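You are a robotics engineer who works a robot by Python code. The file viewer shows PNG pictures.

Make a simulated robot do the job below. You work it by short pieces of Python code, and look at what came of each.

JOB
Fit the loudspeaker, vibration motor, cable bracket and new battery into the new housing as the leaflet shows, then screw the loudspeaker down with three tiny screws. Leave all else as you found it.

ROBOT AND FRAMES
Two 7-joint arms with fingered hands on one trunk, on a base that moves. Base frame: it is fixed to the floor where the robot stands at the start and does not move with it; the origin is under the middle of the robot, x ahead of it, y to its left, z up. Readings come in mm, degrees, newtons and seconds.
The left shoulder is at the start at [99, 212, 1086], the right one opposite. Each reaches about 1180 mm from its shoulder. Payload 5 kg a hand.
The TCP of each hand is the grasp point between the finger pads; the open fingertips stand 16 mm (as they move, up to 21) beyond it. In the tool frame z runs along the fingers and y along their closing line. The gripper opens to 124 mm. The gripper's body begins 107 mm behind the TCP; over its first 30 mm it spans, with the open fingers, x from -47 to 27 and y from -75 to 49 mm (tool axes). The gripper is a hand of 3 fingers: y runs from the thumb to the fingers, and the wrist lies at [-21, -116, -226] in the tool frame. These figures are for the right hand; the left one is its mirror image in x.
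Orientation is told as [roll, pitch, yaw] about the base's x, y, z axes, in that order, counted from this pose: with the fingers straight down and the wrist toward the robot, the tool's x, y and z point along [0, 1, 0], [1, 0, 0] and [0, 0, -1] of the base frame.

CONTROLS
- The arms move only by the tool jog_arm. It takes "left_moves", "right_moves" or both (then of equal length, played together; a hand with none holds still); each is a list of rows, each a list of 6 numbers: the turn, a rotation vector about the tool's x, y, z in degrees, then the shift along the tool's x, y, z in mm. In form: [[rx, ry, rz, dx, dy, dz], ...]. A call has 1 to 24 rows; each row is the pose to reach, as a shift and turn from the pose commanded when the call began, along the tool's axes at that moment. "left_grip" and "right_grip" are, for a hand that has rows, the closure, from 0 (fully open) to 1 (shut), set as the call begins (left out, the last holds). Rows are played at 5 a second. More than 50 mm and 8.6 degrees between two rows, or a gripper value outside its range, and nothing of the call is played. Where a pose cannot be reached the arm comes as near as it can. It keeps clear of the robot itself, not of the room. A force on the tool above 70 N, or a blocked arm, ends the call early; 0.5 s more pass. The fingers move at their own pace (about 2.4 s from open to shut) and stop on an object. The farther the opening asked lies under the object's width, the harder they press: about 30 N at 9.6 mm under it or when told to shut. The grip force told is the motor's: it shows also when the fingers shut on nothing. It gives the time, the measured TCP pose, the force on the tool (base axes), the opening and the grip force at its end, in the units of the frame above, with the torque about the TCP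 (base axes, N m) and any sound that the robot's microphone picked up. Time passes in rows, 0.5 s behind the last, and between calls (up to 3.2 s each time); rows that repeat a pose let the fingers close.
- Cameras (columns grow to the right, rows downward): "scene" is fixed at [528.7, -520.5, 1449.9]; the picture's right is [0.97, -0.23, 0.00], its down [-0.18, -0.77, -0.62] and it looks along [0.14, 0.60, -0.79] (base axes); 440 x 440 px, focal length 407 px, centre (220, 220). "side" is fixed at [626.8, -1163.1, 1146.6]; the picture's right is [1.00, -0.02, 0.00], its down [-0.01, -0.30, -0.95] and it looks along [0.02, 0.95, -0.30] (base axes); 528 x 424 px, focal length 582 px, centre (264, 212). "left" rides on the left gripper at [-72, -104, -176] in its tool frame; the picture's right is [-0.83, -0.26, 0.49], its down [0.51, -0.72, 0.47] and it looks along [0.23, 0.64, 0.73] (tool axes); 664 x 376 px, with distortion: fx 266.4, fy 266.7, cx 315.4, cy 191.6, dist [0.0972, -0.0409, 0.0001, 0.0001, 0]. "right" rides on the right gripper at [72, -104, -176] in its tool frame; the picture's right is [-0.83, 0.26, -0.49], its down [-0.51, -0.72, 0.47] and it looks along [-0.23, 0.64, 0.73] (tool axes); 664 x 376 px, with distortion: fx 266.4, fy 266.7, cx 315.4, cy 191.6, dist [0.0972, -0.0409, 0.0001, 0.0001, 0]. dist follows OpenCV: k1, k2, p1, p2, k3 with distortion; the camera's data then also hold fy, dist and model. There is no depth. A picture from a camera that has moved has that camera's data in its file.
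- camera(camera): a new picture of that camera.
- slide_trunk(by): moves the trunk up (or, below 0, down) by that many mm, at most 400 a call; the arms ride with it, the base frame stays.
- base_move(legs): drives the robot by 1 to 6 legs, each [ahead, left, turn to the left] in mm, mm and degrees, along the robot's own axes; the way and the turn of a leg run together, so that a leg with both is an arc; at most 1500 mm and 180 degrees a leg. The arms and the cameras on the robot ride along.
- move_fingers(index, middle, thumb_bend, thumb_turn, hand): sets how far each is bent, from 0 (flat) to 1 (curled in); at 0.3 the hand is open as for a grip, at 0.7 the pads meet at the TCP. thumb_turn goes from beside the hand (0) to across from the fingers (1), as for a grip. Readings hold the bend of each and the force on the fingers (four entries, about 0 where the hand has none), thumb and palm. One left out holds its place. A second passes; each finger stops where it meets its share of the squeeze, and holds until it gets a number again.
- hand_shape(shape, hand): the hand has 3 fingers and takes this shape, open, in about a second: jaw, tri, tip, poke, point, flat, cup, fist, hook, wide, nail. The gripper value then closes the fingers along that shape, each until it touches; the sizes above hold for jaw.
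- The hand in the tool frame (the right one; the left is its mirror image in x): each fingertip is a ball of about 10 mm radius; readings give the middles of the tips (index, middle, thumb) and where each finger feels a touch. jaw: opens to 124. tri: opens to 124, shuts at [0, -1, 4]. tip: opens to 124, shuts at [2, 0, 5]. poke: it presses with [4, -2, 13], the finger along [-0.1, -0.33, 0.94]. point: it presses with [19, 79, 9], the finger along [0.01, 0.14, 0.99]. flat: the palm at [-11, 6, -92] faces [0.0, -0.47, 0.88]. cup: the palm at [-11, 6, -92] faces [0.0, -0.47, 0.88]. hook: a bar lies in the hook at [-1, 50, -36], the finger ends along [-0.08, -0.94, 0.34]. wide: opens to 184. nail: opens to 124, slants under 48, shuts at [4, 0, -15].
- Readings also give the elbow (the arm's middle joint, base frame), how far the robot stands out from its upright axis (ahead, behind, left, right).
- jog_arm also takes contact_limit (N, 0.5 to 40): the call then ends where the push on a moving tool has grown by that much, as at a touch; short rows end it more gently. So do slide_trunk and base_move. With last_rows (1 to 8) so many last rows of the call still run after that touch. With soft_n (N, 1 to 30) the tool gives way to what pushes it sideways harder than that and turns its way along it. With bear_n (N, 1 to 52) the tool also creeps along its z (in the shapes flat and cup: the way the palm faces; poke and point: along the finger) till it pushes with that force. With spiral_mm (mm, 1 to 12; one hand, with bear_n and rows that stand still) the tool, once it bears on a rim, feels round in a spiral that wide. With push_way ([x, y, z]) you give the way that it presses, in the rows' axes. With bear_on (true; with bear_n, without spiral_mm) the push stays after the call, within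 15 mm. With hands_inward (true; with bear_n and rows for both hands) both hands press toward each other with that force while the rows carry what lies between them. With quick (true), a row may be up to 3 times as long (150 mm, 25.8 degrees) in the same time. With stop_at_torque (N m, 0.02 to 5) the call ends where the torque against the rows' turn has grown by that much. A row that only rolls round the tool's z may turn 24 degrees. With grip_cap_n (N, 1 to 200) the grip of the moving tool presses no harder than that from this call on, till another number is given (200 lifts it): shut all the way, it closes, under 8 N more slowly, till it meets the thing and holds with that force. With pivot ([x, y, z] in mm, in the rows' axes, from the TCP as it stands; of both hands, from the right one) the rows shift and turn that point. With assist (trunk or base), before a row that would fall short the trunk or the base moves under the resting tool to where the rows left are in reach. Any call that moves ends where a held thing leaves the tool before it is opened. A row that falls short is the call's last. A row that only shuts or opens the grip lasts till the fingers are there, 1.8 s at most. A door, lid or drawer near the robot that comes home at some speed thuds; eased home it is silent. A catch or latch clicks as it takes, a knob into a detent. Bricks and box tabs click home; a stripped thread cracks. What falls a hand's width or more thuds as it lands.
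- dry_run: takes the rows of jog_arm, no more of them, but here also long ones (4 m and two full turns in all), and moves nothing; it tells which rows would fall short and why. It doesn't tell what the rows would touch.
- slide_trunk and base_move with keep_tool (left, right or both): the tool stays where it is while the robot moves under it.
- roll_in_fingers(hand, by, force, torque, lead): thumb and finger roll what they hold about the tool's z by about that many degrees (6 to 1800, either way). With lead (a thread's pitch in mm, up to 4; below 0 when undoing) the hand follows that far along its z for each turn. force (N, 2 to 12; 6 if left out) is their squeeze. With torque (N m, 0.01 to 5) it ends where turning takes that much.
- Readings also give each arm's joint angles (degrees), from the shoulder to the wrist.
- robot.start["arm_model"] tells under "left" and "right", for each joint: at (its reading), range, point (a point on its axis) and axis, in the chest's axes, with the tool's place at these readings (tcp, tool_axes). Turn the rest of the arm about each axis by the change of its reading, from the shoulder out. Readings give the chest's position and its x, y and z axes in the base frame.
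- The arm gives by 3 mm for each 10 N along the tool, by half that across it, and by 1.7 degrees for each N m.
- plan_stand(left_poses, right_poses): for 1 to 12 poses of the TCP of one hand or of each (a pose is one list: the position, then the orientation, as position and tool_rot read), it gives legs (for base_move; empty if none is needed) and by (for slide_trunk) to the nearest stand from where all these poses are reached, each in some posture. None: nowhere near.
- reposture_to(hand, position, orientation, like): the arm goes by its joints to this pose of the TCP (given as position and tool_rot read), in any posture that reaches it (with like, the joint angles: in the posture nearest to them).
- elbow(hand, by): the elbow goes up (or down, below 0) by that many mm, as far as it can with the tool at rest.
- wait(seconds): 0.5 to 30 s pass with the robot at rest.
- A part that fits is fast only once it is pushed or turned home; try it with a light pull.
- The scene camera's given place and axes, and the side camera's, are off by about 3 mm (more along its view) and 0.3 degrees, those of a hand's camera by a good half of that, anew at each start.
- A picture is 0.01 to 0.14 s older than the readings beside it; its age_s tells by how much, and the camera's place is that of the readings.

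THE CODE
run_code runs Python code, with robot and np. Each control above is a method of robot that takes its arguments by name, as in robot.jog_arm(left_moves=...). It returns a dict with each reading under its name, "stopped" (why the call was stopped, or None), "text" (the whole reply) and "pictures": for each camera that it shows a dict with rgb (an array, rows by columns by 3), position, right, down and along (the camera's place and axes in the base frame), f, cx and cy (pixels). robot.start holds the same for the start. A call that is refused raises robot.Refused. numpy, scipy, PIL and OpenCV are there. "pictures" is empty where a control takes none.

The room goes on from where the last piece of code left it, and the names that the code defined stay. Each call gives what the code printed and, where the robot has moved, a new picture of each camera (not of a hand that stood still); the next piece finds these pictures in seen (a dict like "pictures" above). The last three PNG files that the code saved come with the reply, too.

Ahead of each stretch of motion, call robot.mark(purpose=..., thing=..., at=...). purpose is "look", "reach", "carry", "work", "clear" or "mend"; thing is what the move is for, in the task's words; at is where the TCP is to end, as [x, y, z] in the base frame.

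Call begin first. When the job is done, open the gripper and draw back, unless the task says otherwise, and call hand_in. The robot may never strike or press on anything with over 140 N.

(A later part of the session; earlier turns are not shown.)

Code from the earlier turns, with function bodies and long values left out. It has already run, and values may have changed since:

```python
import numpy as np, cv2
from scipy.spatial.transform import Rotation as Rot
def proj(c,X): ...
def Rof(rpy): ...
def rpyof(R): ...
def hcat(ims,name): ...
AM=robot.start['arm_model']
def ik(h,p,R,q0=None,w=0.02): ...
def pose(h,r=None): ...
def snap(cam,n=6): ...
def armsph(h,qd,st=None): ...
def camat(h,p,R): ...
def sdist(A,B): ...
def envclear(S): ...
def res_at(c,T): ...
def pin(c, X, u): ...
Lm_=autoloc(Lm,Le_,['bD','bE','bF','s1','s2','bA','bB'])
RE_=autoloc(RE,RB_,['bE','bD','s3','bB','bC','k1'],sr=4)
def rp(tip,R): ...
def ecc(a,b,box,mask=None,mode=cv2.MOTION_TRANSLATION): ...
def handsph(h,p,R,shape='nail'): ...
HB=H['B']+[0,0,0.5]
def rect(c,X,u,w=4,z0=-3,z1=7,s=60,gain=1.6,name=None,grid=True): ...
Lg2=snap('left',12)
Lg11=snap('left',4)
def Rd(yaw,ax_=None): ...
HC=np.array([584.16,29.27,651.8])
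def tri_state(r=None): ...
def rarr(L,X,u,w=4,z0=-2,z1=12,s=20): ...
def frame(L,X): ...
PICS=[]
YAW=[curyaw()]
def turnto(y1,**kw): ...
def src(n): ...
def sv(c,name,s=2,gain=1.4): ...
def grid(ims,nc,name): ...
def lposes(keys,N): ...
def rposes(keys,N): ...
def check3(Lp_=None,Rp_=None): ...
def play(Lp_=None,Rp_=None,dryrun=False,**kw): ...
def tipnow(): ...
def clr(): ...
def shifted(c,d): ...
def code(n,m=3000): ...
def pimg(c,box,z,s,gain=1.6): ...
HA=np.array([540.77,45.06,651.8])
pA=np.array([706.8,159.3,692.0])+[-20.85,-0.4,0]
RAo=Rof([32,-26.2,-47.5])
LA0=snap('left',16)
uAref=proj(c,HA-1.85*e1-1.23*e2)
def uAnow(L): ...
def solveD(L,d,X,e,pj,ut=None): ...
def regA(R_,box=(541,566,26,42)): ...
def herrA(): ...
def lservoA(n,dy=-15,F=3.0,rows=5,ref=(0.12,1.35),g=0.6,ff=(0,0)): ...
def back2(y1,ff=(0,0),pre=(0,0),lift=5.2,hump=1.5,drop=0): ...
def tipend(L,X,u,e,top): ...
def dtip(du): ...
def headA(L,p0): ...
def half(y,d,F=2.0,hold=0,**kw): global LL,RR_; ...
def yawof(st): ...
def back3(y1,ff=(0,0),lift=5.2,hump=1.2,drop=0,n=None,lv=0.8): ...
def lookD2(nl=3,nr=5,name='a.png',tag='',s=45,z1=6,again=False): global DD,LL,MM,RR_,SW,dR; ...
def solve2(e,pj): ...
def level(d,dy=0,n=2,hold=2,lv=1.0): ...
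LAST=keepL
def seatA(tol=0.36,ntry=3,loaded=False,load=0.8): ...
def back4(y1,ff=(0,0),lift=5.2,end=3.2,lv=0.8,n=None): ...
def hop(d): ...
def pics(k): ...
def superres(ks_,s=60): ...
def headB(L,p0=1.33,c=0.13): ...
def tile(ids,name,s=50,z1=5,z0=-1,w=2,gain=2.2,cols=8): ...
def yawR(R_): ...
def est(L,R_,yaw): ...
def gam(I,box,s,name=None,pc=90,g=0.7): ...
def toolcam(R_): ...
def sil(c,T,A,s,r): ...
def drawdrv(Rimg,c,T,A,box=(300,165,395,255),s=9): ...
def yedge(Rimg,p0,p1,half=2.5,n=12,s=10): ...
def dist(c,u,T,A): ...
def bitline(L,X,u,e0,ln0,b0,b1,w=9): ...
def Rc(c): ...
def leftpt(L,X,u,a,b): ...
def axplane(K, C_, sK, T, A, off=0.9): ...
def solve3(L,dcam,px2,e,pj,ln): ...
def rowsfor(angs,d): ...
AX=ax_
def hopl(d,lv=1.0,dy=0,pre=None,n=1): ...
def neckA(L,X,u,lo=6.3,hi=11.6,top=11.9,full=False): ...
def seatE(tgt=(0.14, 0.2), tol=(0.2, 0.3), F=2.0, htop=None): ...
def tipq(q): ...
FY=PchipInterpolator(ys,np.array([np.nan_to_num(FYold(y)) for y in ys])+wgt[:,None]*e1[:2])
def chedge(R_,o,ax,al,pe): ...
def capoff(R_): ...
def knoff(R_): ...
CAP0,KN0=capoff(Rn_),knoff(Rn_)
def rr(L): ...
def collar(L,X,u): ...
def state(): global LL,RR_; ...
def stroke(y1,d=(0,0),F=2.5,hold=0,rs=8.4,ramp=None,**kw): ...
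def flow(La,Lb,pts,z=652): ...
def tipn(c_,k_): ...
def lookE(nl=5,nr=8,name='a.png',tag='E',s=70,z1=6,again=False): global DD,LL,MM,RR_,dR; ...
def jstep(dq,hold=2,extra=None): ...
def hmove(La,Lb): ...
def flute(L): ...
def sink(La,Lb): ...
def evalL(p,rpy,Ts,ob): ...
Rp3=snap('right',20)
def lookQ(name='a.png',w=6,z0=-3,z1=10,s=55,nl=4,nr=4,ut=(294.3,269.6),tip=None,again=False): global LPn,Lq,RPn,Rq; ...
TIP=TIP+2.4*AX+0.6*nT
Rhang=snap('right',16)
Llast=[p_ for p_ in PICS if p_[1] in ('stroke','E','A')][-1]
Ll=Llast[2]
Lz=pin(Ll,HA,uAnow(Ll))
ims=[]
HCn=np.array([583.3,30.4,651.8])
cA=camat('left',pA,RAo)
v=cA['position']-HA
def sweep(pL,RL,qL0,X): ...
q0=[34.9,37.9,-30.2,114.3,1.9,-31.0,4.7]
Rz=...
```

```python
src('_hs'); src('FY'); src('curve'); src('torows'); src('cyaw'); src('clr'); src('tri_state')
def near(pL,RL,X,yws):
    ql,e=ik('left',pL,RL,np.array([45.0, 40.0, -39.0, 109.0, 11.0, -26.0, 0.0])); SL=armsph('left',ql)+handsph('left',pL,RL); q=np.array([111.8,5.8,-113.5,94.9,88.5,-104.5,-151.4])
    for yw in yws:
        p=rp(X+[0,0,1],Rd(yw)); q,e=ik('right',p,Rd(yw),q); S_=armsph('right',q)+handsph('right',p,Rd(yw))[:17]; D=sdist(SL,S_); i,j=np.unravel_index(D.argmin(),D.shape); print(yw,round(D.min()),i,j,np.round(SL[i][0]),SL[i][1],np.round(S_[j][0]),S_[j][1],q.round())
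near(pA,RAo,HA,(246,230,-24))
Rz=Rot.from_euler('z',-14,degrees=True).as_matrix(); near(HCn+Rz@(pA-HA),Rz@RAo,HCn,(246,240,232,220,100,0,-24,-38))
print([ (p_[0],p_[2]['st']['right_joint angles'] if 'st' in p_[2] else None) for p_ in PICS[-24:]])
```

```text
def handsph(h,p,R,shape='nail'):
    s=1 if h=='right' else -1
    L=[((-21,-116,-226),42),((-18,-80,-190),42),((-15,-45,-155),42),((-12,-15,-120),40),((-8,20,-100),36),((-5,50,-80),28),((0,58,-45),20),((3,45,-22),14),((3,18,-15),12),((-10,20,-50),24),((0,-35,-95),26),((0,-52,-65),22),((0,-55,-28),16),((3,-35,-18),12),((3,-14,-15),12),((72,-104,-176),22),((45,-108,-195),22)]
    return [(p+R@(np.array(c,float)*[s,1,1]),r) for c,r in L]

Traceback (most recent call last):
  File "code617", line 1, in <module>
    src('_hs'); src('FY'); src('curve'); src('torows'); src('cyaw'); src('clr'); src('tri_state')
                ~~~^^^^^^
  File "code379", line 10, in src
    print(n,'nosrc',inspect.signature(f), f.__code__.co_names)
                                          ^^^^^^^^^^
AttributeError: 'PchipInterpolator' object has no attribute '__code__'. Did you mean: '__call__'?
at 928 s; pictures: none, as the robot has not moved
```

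```python
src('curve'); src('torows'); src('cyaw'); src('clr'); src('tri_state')
print(FY.x, FY(FY.x).round(2).tolist())
def near(pL,RL,X,yws):
    ql,e=ik('left',pL,RL,np.array([45.0, 40.0, -39.0, 109.0, 11.0, -26.0, 0.0])); SL=armsph('left',ql)+handsph('left',pL,RL); q=np.array([111.8,5.8,-113.5,94.9,88.5,-104.5,-151.4])
    for yw in yws:
        p=rp(X+[0,0,1],Rd(yw)); q,e=ik('right',p,Rd(yw),q); S_=armsph('right',q)+handsph('right',p,Rd(yw))[:17]; D=sdist(SL,S_); i,j=np.unravel_index(D.argmin(),D.shape); print(yw,round(D.min()),i,j,np.round(SL[i][0]),SL[i][1],np.round(S_[j][0]),S_[j][1],q.round())
near(pA,RAo,HA,(246,230,-24))
Rz=Rot.from_euler('z',-14,degrees=True).as_matrix(); near(HCn+Rz@(pA-HA),Rz@RAo,HCn,(246,240,232,220,100,0,-24,-38))
for p_ in PICS[-24:]:
    st=p_[2].get('st',{}); print(p_[0],p_[1],st.get('right_joint angles'),st.get('right_elbow'),st.get('left_elbow'))
```

```text
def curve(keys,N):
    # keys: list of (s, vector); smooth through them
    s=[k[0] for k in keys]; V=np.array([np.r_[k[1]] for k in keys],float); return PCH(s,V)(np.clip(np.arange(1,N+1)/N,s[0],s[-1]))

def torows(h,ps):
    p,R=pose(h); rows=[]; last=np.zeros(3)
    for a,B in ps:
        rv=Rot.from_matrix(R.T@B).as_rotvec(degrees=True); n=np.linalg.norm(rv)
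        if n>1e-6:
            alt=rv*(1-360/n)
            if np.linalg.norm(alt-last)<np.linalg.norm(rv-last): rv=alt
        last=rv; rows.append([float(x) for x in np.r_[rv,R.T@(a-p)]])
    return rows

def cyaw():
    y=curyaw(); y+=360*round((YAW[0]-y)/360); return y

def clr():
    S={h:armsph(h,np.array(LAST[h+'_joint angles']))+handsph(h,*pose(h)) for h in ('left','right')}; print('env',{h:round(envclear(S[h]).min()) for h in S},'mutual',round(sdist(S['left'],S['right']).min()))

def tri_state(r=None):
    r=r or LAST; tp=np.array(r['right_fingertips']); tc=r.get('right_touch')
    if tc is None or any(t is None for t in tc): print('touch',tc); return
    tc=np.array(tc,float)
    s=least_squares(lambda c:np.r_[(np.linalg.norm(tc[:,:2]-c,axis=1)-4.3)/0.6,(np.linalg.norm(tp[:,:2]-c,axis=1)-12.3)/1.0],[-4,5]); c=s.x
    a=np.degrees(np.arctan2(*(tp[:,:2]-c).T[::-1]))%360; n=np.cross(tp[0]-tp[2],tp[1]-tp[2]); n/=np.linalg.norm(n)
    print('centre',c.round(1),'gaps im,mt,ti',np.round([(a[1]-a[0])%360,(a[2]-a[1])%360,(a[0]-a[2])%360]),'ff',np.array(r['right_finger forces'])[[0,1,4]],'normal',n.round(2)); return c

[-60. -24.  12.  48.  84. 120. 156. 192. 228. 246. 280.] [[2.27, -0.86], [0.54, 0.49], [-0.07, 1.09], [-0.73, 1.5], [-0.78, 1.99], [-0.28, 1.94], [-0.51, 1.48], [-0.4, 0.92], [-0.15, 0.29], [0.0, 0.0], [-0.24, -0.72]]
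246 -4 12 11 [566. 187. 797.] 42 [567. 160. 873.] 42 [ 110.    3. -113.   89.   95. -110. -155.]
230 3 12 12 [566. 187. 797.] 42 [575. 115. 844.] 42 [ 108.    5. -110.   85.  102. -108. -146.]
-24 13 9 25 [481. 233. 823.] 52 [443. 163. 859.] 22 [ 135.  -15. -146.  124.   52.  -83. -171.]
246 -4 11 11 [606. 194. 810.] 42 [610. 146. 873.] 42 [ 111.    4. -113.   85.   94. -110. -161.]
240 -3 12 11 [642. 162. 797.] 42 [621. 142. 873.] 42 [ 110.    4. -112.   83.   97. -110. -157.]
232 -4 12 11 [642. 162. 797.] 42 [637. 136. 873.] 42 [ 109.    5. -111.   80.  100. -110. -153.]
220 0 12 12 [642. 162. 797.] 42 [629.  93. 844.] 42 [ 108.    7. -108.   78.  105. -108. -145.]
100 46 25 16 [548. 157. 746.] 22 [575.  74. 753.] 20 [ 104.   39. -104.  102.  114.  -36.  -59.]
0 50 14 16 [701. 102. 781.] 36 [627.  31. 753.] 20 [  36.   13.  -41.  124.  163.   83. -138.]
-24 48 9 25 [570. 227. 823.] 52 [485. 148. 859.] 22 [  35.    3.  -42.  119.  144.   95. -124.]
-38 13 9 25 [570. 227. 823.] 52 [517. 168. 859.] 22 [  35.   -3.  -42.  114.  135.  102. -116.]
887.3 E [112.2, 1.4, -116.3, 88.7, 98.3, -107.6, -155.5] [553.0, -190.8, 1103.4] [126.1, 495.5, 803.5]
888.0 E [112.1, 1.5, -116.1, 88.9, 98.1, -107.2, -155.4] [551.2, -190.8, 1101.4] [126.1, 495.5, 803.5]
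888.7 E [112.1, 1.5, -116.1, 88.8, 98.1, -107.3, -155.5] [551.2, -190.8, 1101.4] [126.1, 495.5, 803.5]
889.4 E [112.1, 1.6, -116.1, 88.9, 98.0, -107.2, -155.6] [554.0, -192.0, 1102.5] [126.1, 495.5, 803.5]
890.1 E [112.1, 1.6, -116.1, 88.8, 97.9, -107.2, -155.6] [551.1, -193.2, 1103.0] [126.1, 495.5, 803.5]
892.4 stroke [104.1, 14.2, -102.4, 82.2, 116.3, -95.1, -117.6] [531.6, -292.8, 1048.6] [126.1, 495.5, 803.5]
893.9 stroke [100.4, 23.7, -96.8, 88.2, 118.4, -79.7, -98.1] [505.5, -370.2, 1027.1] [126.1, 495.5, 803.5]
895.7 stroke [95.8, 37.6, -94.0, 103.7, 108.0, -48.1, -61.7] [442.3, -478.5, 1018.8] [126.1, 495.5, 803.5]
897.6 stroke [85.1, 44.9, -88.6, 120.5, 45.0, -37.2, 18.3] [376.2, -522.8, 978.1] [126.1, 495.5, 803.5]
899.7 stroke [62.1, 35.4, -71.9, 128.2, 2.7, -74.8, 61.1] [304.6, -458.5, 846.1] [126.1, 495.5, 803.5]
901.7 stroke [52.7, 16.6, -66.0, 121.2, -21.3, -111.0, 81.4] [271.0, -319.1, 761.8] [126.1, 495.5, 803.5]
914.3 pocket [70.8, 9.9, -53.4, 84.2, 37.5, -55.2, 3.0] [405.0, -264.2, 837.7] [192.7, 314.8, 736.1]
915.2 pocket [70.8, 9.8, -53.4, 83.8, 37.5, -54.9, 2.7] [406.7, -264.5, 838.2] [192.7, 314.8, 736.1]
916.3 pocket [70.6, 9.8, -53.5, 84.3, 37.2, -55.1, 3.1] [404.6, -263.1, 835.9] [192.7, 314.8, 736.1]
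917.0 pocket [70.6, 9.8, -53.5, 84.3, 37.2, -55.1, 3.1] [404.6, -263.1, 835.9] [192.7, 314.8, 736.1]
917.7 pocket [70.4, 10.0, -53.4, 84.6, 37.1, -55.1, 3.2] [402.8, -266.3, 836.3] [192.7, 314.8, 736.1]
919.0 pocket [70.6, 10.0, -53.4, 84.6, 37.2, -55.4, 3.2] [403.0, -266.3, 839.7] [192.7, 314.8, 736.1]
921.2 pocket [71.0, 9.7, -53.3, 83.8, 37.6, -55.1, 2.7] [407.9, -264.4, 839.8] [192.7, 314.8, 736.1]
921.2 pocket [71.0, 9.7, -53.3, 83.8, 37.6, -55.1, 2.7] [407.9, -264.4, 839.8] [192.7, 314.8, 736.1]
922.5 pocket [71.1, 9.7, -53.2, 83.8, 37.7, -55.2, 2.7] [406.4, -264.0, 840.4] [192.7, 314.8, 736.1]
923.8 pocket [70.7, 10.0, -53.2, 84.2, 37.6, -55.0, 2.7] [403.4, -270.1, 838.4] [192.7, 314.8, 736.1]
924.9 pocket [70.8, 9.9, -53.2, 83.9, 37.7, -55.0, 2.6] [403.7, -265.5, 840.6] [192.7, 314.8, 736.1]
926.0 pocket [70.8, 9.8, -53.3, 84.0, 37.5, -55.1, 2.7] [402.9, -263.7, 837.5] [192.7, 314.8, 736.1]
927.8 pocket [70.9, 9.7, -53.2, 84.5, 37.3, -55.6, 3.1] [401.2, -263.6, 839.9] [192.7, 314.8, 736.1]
at 928 s; pictures: none, as the robot has not moved
```

```python
print('cap at 913',capoff(Rp3)-CAP0,'now',capoff(Rhang)-CAP0,'kn',knoff(Rp3)-KN0,knoff(Rhang)-KN0,TIP,AX)
Rz=Rot.from_euler('z',-14,degrees=True).as_matrix(); pC=HCn+Rz@(pA-HA)+[0,0,-3]; rC=[32,-26.2,-61.5]
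for d in ([0,0,0],[3,0,0],[-3,0,0],[0,3,0]):
    c=camat('left',pC+d,Rof(rC)); print(d,proj(c,HCn).round(),proj(c,HCn+[0,0,14]).round(),proj(c,HCn+[0,0,24]).round(),res_at(c,HCn))
pl,Rl=pose('left'); t0=tipnow()
LK=[(0,np.r_[pl,rpyof(Rl)]),(0.12,np.r_[pl+[0,0,6],rpyof(Rl)]),(0.27,np.r_[pl+[-2,-6,22],40,-30,3]),(0.56,[772,292,722,37,-29,-18]),(0.86,np.r_[pC+[4,36,20],33,-26.5,-55]),(1,np.r_[pC,rC])]
RK=[(0,np.r_[t0,50]),(0.08,np.r_[t0+[-3,-6,14],53]),(0.3,[735,130,690,80]),(0.58,[655,50,692,126]),(0.82,[592,31,678,165]),(0.93,[583.6,30.4,667,176]),(1,[583.3,30.4,664,180])]
LP=lposes(LK,24); RP=rposes(RK,24); check3(LP,RP)
r=play(LP,RP,dryrun=True)
q=np.array([52.7, 16.6, -66.0, 121.2, -21.3, -111.0, 81.4])
for yw in (-24,-30,-36):
    q,e=ik('right',rp(HCn,Rd(yw)),Rd(yw),q); print(yw,e,q.round())
```

```text
cap at 913 -1.4994370011754592 now -1.8134637240181615 kn -0.5206237328451069 -0.6009041809482358 [-4.28 -2.04 46.87] [-0.04 -0.17  0.99]
[0, 0, 0] [630.  34.] [603.  12.] [582.  -4.] 0.29509163315444104
[3, 0, 0] [640.  27.] [613.   4.] [592. -12.] 0.2838423289290335
[-3, 0, 0] [620.  40.] [593.  19.] [572.   4.] 0.3064060626860851
[0, 3, 0] [629.  29.] [602.   7.] [581.  -9.] 0.2985059245996542
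[(0, 17, 22), (0, 19, 23), (0, 20, 27), (0, 22, 31), (0, 25, 33), (0, 27, 37), (0, 30, 36), (0, 33, 35), (0, 37, 39), (0, 42, 46), (0, 48, 51), (0, 55, 57), (0, 57, 63), (0, 51, 67), (0, 46, 71), (0, 42, 74), (0, 41, 79), (0, 39, 83), (0, 37, 70), (0, 35, 56), (0, 32, 42), (0, 28, 32), (0, 21, 27), (0, 14, 25)] {'left': (np.float64(24.2), np.float64(6.4)), 'right': (np.float64(18.4), np.float64(7.3))} {'left': [54.0, 44.0, -49.0, 106.0, 15.0, -21.0, 2.0], 'right': [87.0, 15.0, -73.0, 77.0, 98.0, -114.0, -113.0]}
every row is in reach
left fingertips at the last pose, as now bent (base frame): [[749.0, 87.0, 706.0], [723.0, 120.0, 737.0], [731.0, 122.0, 690.0]]
right fingertips at the last pose, as now bent (base frame): [[575.0, 22.0, 708.0], [579.0, 40.0, 707.0], [596.0, 24.0, 707.0]]
-24 0.0009740973909840653 [  54.   18.  -63.  119.  -18. -107.   80.]
-30 0.0008756973995708331 [  54.   16.  -62.  117.  -20. -111.   83.]
-36 0.0036541819594098873 [  52.   12.  -59.  115.  -25. -114.   83.]
at 928 s; pictures: scene, side
```

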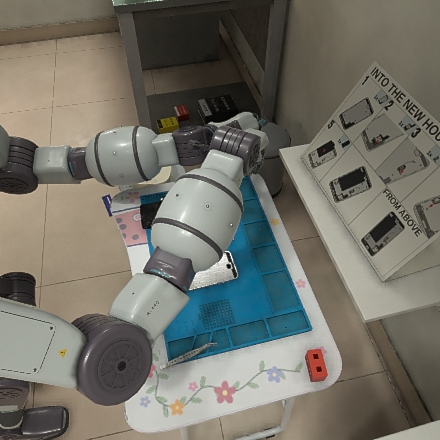

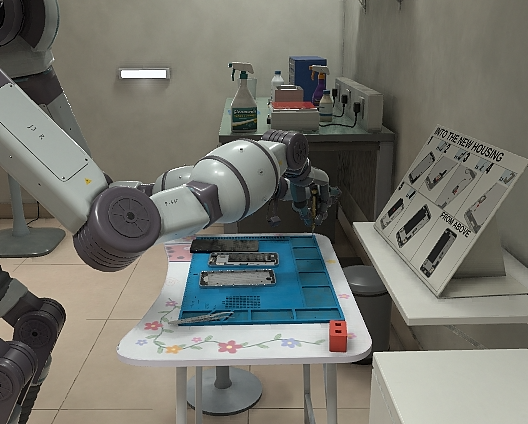

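```python
pC=pC+[1.3,-5.0,0.5]; c=camat('left',pC,Rof(rC)); print(proj(c,HCn)); near(pC,Rof(rC),HCn,(246,238,230))
LK=[(0,np.r_[pl,rpyof(Rl)]),(0.12,np.r_[pl+[0,0,6],rpyof(Rl)]),(0.27,np.r_[pl+[-2,-6,22],40,-30,3]),(0.56,[772,292,722,37,-29,-18]),(0.86,np.r_[pC+[4,36,20],33,-26.5,-55]),(1,np.r_[pC,rC])]
RK=[(0,np.r_[t0,50]),(0.08,np.r_[t0+[-3,-6,14],53]),(0.3,[735,130,690,78]),(0.58,[655,50,692,120]),(0.82,[592,31,678,155]),(0.93,[583.6,30.4,667,163]),(1,[583.3,30.4,663.5,166])]
LP=lposes(LK,24); RP=rposes(RK,24); check3(LP,RP)
robot.mark(purpose='carry',thing='third tiny screw to the loudspeaker',at=[float(x) for x in RP[-1][0]])
r=play(LP,RP); YAW[0]=166; clr(); tri_state()
LC0=snap('left',16); RC0=snap('right',12); sv(LC0,'b.png',2); sv(RC0,'c.png',2,1.2); rect(LC0,HCn,proj(LC0,HCn),w=9,z0=-8,z1=16,s=40,gain=1.7,name='a.png'); print(proj(LC0,HCn),capoff(RC0)-CAP0,LAST['right_joint angles'])
```

```text
[637.69  40.27]
246 -5 11 11 [608. 189. 807.] 42 [610. 146. 873.] 42 [ 111.    4. -113.   85.   94. -110. -161.]
238 -3 12 12 [643. 157. 795.] 42 [608. 104. 844.] 42 [ 110.    5. -112.   82.   97. -110. -156.]
230 -4 12 12 [643. 157. 795.] 42 [618. 100. 844.] 42 [ 109.    5. -110.   80.  101. -110. -151.]
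[(0, 17, 21), (0, 19, 23), (0, 20, 27), (0, 22, 31), (0, 25, 34), (0, 27, 38), (0, 30, 37), (0, 33, 36), (0, 37, 40), (0, 42, 47), (0, 48, 53), (0, 55, 58), (0, 57, 63), (0, 51, 66), (0, 46, 68), (0, 42, 70), (0, 41, 72), (0, 40, 74), (0, 38, 73), (0, 36, 60), (0, 33, 50), (0, 28, 41), (0, 22, 35), (0, 15, 32)] {'left': (np.float64(25.1), np.float64(6.4)), 'right': (np.float64(18.4), np.float64(6.8))} {'left': [54.0, 43.0, -49.0, 106.0, 15.0, -21.0, 2.0], 'right': [82.0, 17.0, -64.0, 80.0, 96.0, -111.0, -102.0]}
t 933.3 None L [755.7, 99.9, 689.1] [32.1, -26.6, -61.3] [-0.3, 0.4, 0.1] [245.4, 516.2, 861.6] | R tip [583.   27.9 663. ] yaw 166.1 [-0.8, -0.3, -1.1] [4.5 3.7 4.3] [478.5, -340.4, 950.5] []
env {'left': 14, 'right': 54} mutual 35
centre [-3.9  4.9] gaps im,mt,ti [110. 132. 118.] ff [4.5 3.7 4.3] normal [ 0.02 -0.13  0.99]
[643.39  40.18] -1.8362239565017422 [88.3, 19.3, -75.2, 79.7, 103.8, -103.2, -104.0]
at 933 s; pictures: scene, right, left, side, b.png, c.png, a.png
```

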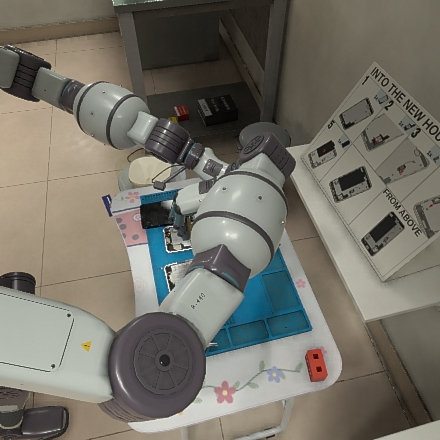

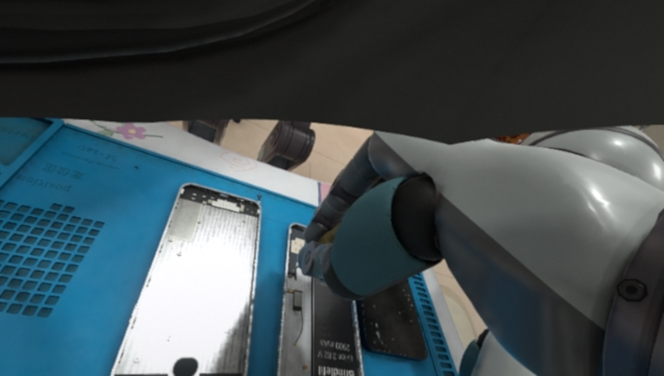

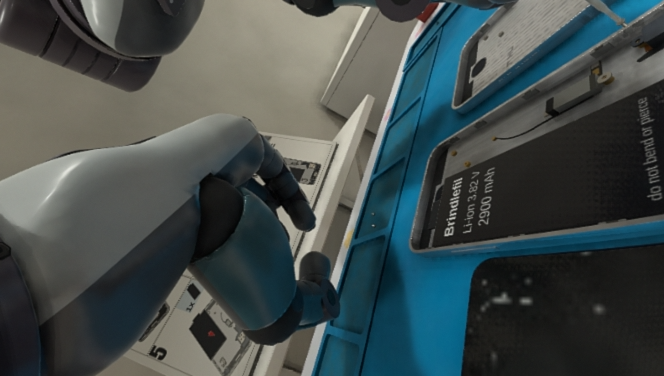

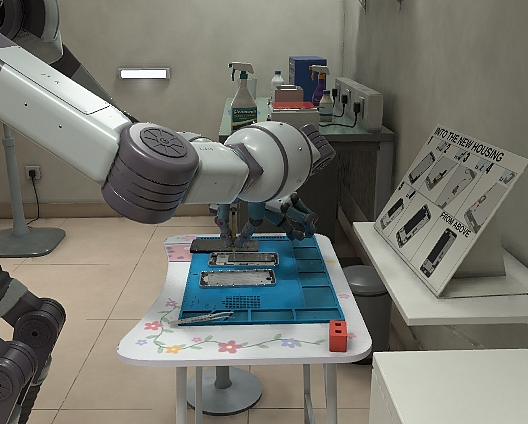

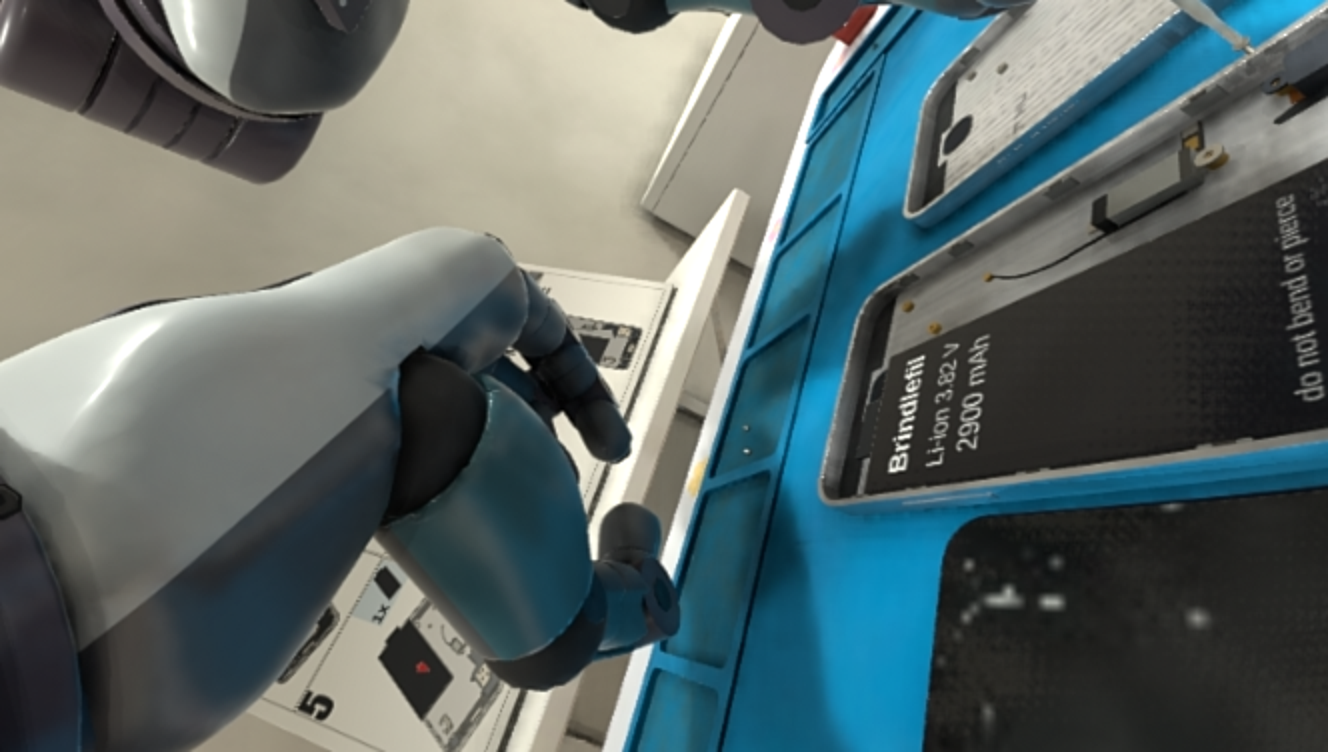

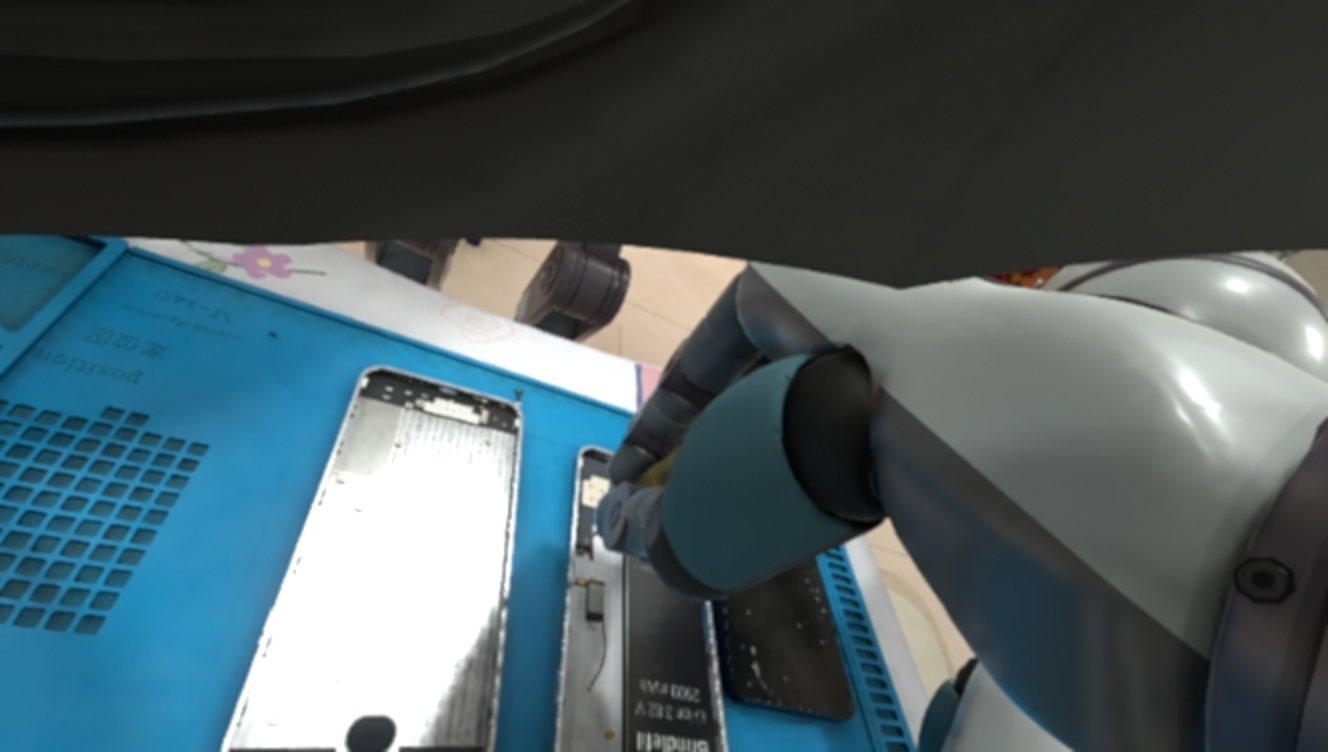

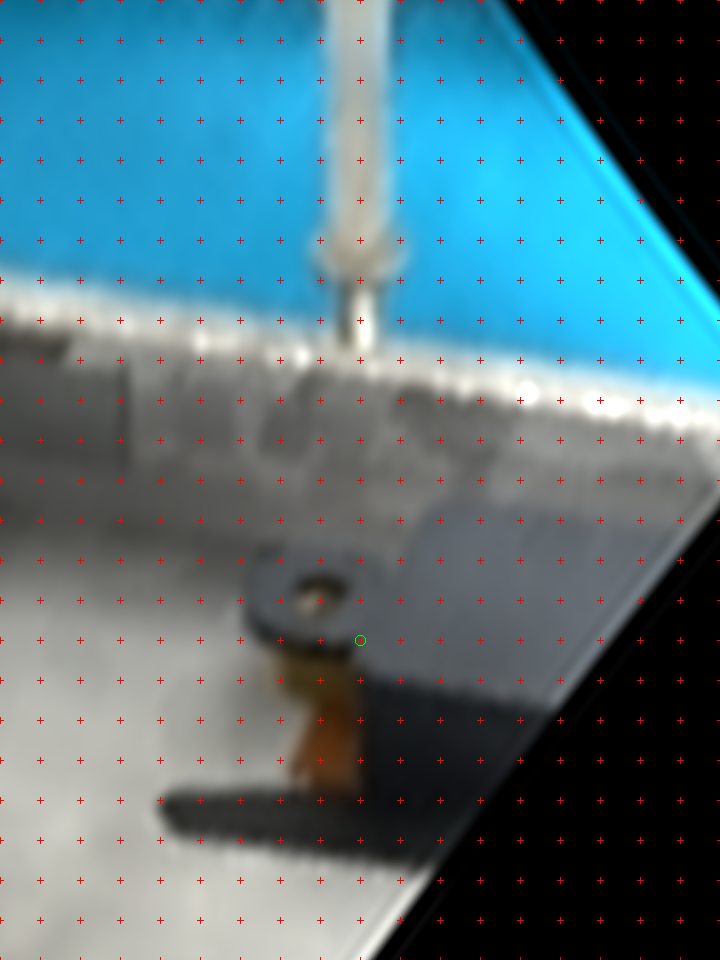

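```python
LC0=snap('left',24); RC0=snap('right',24)
e1c,tc,sec=frame(LC0,HCn); cec=np.sqrt(1-sec**2); e2c=cec*np.array([0,0,1.])-sec*tc; print(e1c,tc,sec)
uCref=proj(LC0,HCn-1.0*e1c+1.1*e2c); print(uCref)
a=rect(LC0,HCn,uCref,w=3,z0=-4,z1=3,s=100,gain=2.6); b=rect(LA0,HA,uAref,w=3,z0=-4,z1=3,s=100,gain=3.6); hcat([a,b],'a.png')
I,aa,bb=rarr(LC0,HCn,uCref,w=3,z0=-4,z1=3,s=20)
np.set_printoptions(linewidth=250)
for pj in (0.6,0.4,0.2,0,-0.2,-0.4,-0.6,-1.4,-2.0): print(pj,I[np.argmin(abs(bb-pj)),::4,2].round().astype(int))
print(aa[::4].round(1))
gam(RC0['rgb'],(275,235,325,310),12,pc=97).save('b.png')
```

```text
[-0.96 -0.27  0.  ] [-0.27  0.96  0.  ] 0.586667835963117
[637.45  40.54]
0.6 [51 52 52 51 51 49 48 50 52 55 55 56 51 46 43 40 40 45 49 52 56 56 55 59 62 60 61 63 64 66]
0.4 [54 55 54 53 52 50 48 51 54 55 56 54 44 33 29 26 27 32 41 50 56 56 55 58 60 60 61 63 64 65]
0.2 [59 59 58 57 57 53 49 52 54 56 56 50 37 23 24 21 19 20 31 47 56 56 56 58 59 59 61 63 63 65]
0 [64 63 63 63 64 58 51 53 55 55 55 49 42 41 45 35 26 23 34 49 56 58 58 58 58 59 61 63 64 64]
-0.2 [70 68 68 71 74 63 50 51 56 55 55 52 54 61 57 40 36 39 49 56 58 59 58 58 59 60 61 62 63 64]
-0.4 [75 74 73 77 81 67 46 45 53 55 54 52 52 55 49 39 44 50 56 58 59 58 58 58 59 60 61 61 62 62]
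-0.6 [80 78 79 82 84 67 45 39 45 50 53 51 50 49 46 45 50 55 58 59 59 57 57 58 59 60 60 61 61 62]
-1.4 [99 97 95 94 91 87 79 70 57 43 27 16 14 12  9 10 14 14 15 32 52 57 59 58 59 59 60 60 60 60]
-2.0 [98 96 92 88 83 78 72 66 62 51 36 22 16 16 16 16 14 14 16 20 24 33 43 47 50 52 52 54 56 56]
[-3.  -2.8 -2.6 -2.4 -2.2 -2.  -1.8 -1.6 -1.4 -1.2 -1.  -0.8 -0.6 -0.4 -0.2  0.   0.2  0.4  0.6  0.8  1.   1.2  1.4  1.6  1.8  2.   2.2  2.4  2.6  2.8]
at 933 s; pictures: a.png, b.png
```

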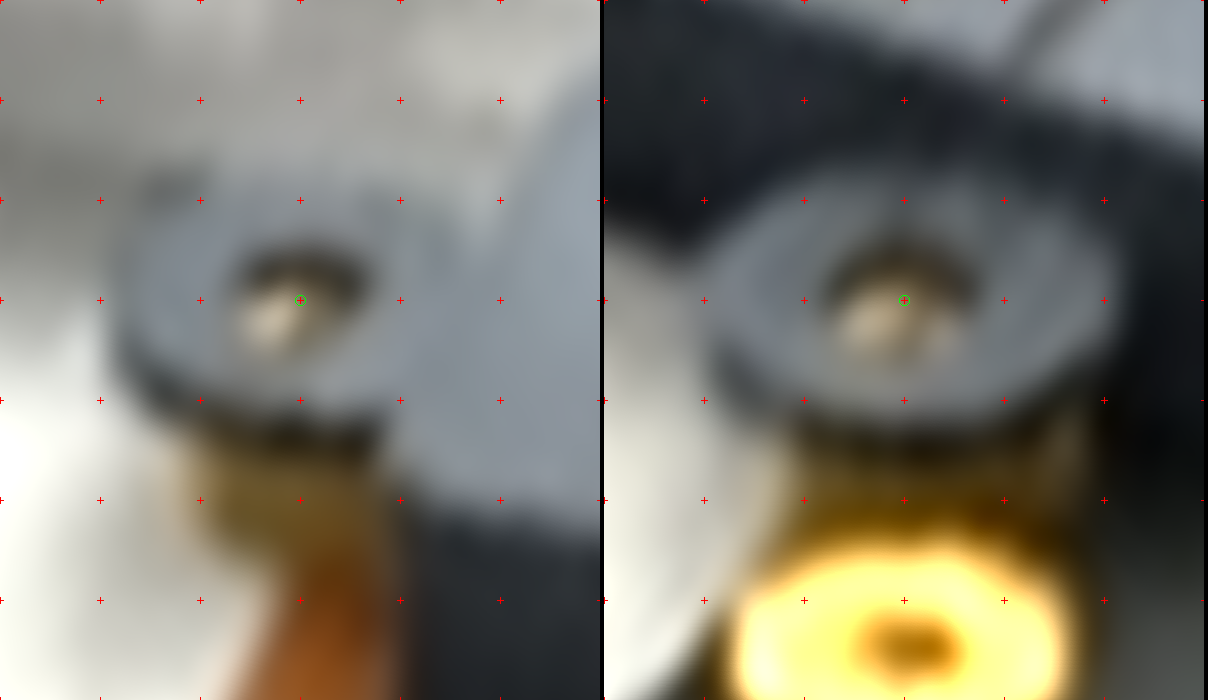

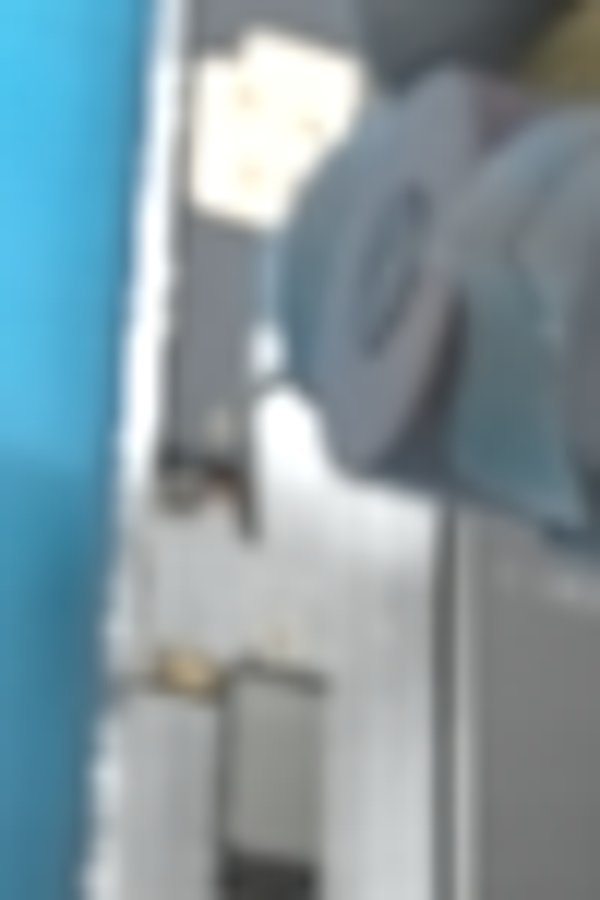

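```python
HCo=HC.copy(); HC=HCn.copy()
LC0_=pin(LC0,HC,uCref)
bx=(566,612,18,52)
grid([pimg(LC0_,bx,653.6,14),pimg(RC0,bx,653.6,14,1.2)],2,'a.png')
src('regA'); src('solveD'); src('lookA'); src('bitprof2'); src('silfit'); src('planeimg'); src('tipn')
```

```text
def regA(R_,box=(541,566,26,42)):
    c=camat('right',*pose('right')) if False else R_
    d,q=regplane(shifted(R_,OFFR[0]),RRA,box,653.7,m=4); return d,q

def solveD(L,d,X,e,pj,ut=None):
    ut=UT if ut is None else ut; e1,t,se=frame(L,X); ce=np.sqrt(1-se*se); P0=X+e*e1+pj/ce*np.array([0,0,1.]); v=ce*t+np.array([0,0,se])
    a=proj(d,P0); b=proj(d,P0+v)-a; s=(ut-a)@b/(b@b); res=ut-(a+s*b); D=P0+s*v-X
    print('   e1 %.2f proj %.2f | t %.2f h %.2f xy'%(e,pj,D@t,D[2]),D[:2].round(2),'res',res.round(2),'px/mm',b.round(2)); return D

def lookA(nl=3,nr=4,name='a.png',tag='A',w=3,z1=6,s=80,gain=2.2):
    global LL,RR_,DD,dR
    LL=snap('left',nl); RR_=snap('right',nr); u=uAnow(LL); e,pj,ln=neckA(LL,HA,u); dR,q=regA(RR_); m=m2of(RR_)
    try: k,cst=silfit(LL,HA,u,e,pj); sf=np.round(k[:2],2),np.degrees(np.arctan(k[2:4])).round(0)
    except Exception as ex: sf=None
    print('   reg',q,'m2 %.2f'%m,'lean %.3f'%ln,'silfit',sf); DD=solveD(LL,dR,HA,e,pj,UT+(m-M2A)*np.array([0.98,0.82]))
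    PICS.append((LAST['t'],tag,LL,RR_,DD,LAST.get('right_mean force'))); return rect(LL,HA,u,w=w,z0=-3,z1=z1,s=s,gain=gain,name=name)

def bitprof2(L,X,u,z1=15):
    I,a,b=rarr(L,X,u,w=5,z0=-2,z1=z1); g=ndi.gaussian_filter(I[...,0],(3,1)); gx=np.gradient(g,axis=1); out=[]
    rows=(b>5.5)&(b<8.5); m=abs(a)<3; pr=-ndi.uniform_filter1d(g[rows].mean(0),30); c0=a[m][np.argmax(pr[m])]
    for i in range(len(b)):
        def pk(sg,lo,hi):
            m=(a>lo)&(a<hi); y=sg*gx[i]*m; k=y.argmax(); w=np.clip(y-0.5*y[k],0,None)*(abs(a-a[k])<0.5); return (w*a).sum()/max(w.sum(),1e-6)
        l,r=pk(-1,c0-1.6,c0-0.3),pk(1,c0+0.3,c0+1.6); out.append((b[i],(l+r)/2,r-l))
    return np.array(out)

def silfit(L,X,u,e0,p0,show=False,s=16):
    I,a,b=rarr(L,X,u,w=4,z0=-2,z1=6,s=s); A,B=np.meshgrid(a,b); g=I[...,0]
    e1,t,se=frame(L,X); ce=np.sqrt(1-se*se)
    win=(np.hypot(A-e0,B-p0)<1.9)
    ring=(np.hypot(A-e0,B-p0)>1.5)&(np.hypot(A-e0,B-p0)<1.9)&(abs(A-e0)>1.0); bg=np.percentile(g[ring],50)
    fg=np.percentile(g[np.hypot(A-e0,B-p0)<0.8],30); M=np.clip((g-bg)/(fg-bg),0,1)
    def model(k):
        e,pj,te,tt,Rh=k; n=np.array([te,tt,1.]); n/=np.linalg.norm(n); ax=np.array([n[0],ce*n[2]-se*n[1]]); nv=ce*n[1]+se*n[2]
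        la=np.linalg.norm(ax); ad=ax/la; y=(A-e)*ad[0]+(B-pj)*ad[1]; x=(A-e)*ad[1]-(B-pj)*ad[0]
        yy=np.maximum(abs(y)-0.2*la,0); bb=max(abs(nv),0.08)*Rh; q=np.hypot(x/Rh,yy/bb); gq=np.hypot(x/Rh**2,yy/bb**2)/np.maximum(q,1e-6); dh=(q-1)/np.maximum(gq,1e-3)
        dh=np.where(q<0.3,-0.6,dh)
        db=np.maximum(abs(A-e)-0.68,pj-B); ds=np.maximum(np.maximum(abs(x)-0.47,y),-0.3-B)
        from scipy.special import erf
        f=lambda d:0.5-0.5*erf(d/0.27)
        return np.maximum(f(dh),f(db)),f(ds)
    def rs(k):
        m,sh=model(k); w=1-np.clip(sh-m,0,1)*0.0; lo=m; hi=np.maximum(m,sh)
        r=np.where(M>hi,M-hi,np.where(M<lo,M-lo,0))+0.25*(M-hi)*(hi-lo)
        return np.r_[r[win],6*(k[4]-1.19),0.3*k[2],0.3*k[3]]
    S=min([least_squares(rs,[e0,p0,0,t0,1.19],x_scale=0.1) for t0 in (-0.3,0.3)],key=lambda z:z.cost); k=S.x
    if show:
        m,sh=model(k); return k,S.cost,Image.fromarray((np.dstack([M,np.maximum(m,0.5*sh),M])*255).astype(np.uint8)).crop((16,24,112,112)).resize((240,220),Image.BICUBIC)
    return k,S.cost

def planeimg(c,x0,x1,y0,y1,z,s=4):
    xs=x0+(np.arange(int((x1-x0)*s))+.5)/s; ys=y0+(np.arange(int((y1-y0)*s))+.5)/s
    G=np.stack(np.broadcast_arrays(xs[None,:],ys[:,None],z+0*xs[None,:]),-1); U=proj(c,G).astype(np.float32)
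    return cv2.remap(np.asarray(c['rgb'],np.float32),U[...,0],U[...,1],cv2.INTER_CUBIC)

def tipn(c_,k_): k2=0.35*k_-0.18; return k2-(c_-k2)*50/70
at 933 s; pictures: a.png
```

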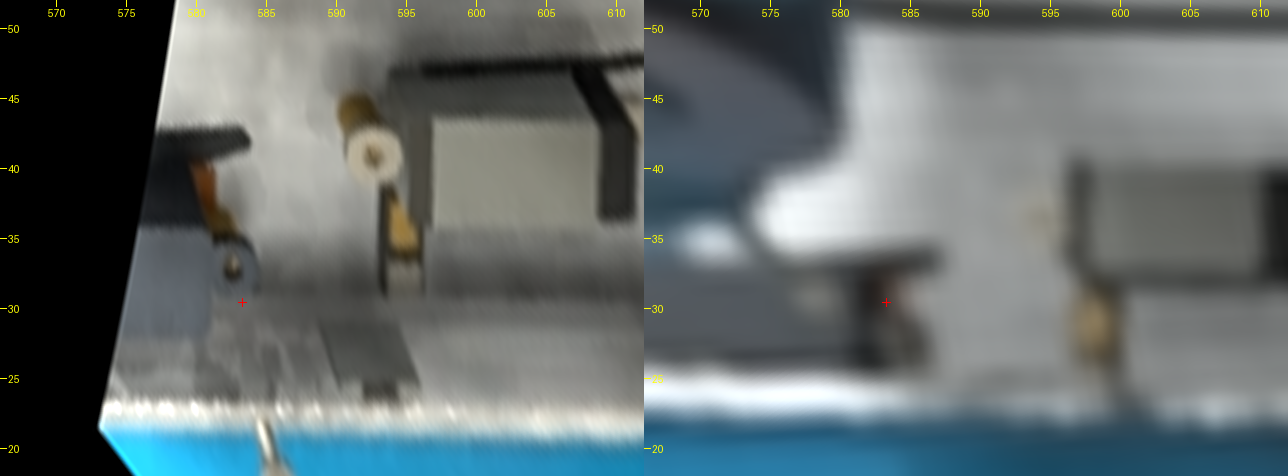

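```python
def blob(R_,u0,r=2.2,show=False):
    I=np.asarray(R_['rgb'],float); g=I[...,0]; x0,y0=int(round(u0[0])),int(round(u0[1])); print(g[y0-4:y0+5,x0-4:x0+5].round().astype(int))
blob(RC0,(293,270)); blob(Rhang,(293,271))
d=shifted(RC0,np.array([-0.6,3.0,0])); print(d['position']-RC0['position'],d['position']-HC)
D=solveD(LC0,d,HC,1.0,8.45-0.5,np.array([293.0,270.3])); print(tipnow()-HC, proj(RC0,tipnow()))
```

```text
[[ 60  67  69  69  69  70  82 102  95]
 [ 60  67  68  68  69  71  76  85 107]
 [ 60  65  67  71  74  72  75 110 166]
 [ 60  65  68  80  90  77  82 137 190]
 [ 59  65  69  84  96  82  84 141 192]
 [ 53  61  66  77  86  76  77 133 187]
 [ 38  48  55  61  65  60  67 123 180]
 [ 32  41  42  38  42  46  61 116 172]
 [ 49  54  50  38  32  35  54 109 163]]
[[19 16  6  4 16 25 24 18 16]
 [20 19 13 10 18 25 20 16 17]
 [21 21 20 21 25 23 16 15 16]
 [21 23 28 35 32 23 16 14 14]
 [22 23 33 46 34 19 13 14 14]
 [23 23 30 39 26  9  8 12 12]
 [22 23 25 28 19  4  3 10 12]
 [22 23 23 24 20  7  0  7 13]
 [23 23 22 23 22 12  0  3 12]]
[-0.6  3.   0. ] [ 116.  -100.6  217.1]
   e1 1.00 proj 7.95 | t -0.15 h 9.71 xy [-0.92 -0.41] res [0.01 0.04] px/mm [ 1.06 -0.32]
[-0.34 -2.52 11.22] [294.6  269.74]
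at 933 s; pictures: none, as the robot has not moved
```

```python
def uCnow(L):
    a=ecc(LC0,L,(625,44,660,66))[0]; b=ecc(LC0,L,(590,55,622,90))[0]
    return uCref+(a+b*np.array([1.05,1.02]))/2
robot.mark(purpose='carry',thing='third tiny screw into the loudspeaker hole',at=[float(x) for x in rp(tipnow()+[1.4,-1.0,-4.3],Rd(246))])
r=turnto(246,d=(1.0,-1.6,-1.3),post=[(0.2,0.3,-1.6),(0.4,0.6,-3.0),(0.4,0.6,-3.0),(0.4,0.6,-3.0)]); print(r['right_joint angles'],r['left_wrist_force'],r['left_position']); clr()
LL=snap('left',10); RC1=snap('right',24); u=uCnow(LL); print(u-uCref,capoff(RC1)-CAP0,knoff(RC1)-KN0)
rect(LL,HC,u,w=5,z0=-3,z1=12,s=55,gain=1.7,name='a.png'); gam(RC1['rgb'],(265,240,325,305),13,pc=97).save('b.png')
grid([pimg(LC0_,bx,653.6,14),pimg(RC1,bx,653.6,14,1.2)],2,'c.png')
```

```text
t 936.3 yaw 246.2 lean [-0.    0.01] None F [0.05, -0.45, -0.29] ff [4.4 3.9 4. ] tip [584.9  26.8 659.2] []
[113.8, 3.2, -116.7, 85.4, 97.2, -107.2, -161.5] [-0.1, -0.7, -0.4] [755.9, 100.0, 689.3]
env {'left': 14, 'right': 50} mutual 4
[1.6  0.78] -0.9608742184183674 -0.3808543002812561
at 936 s; pictures: scene, right, side, a.png, b.png, c.png
```

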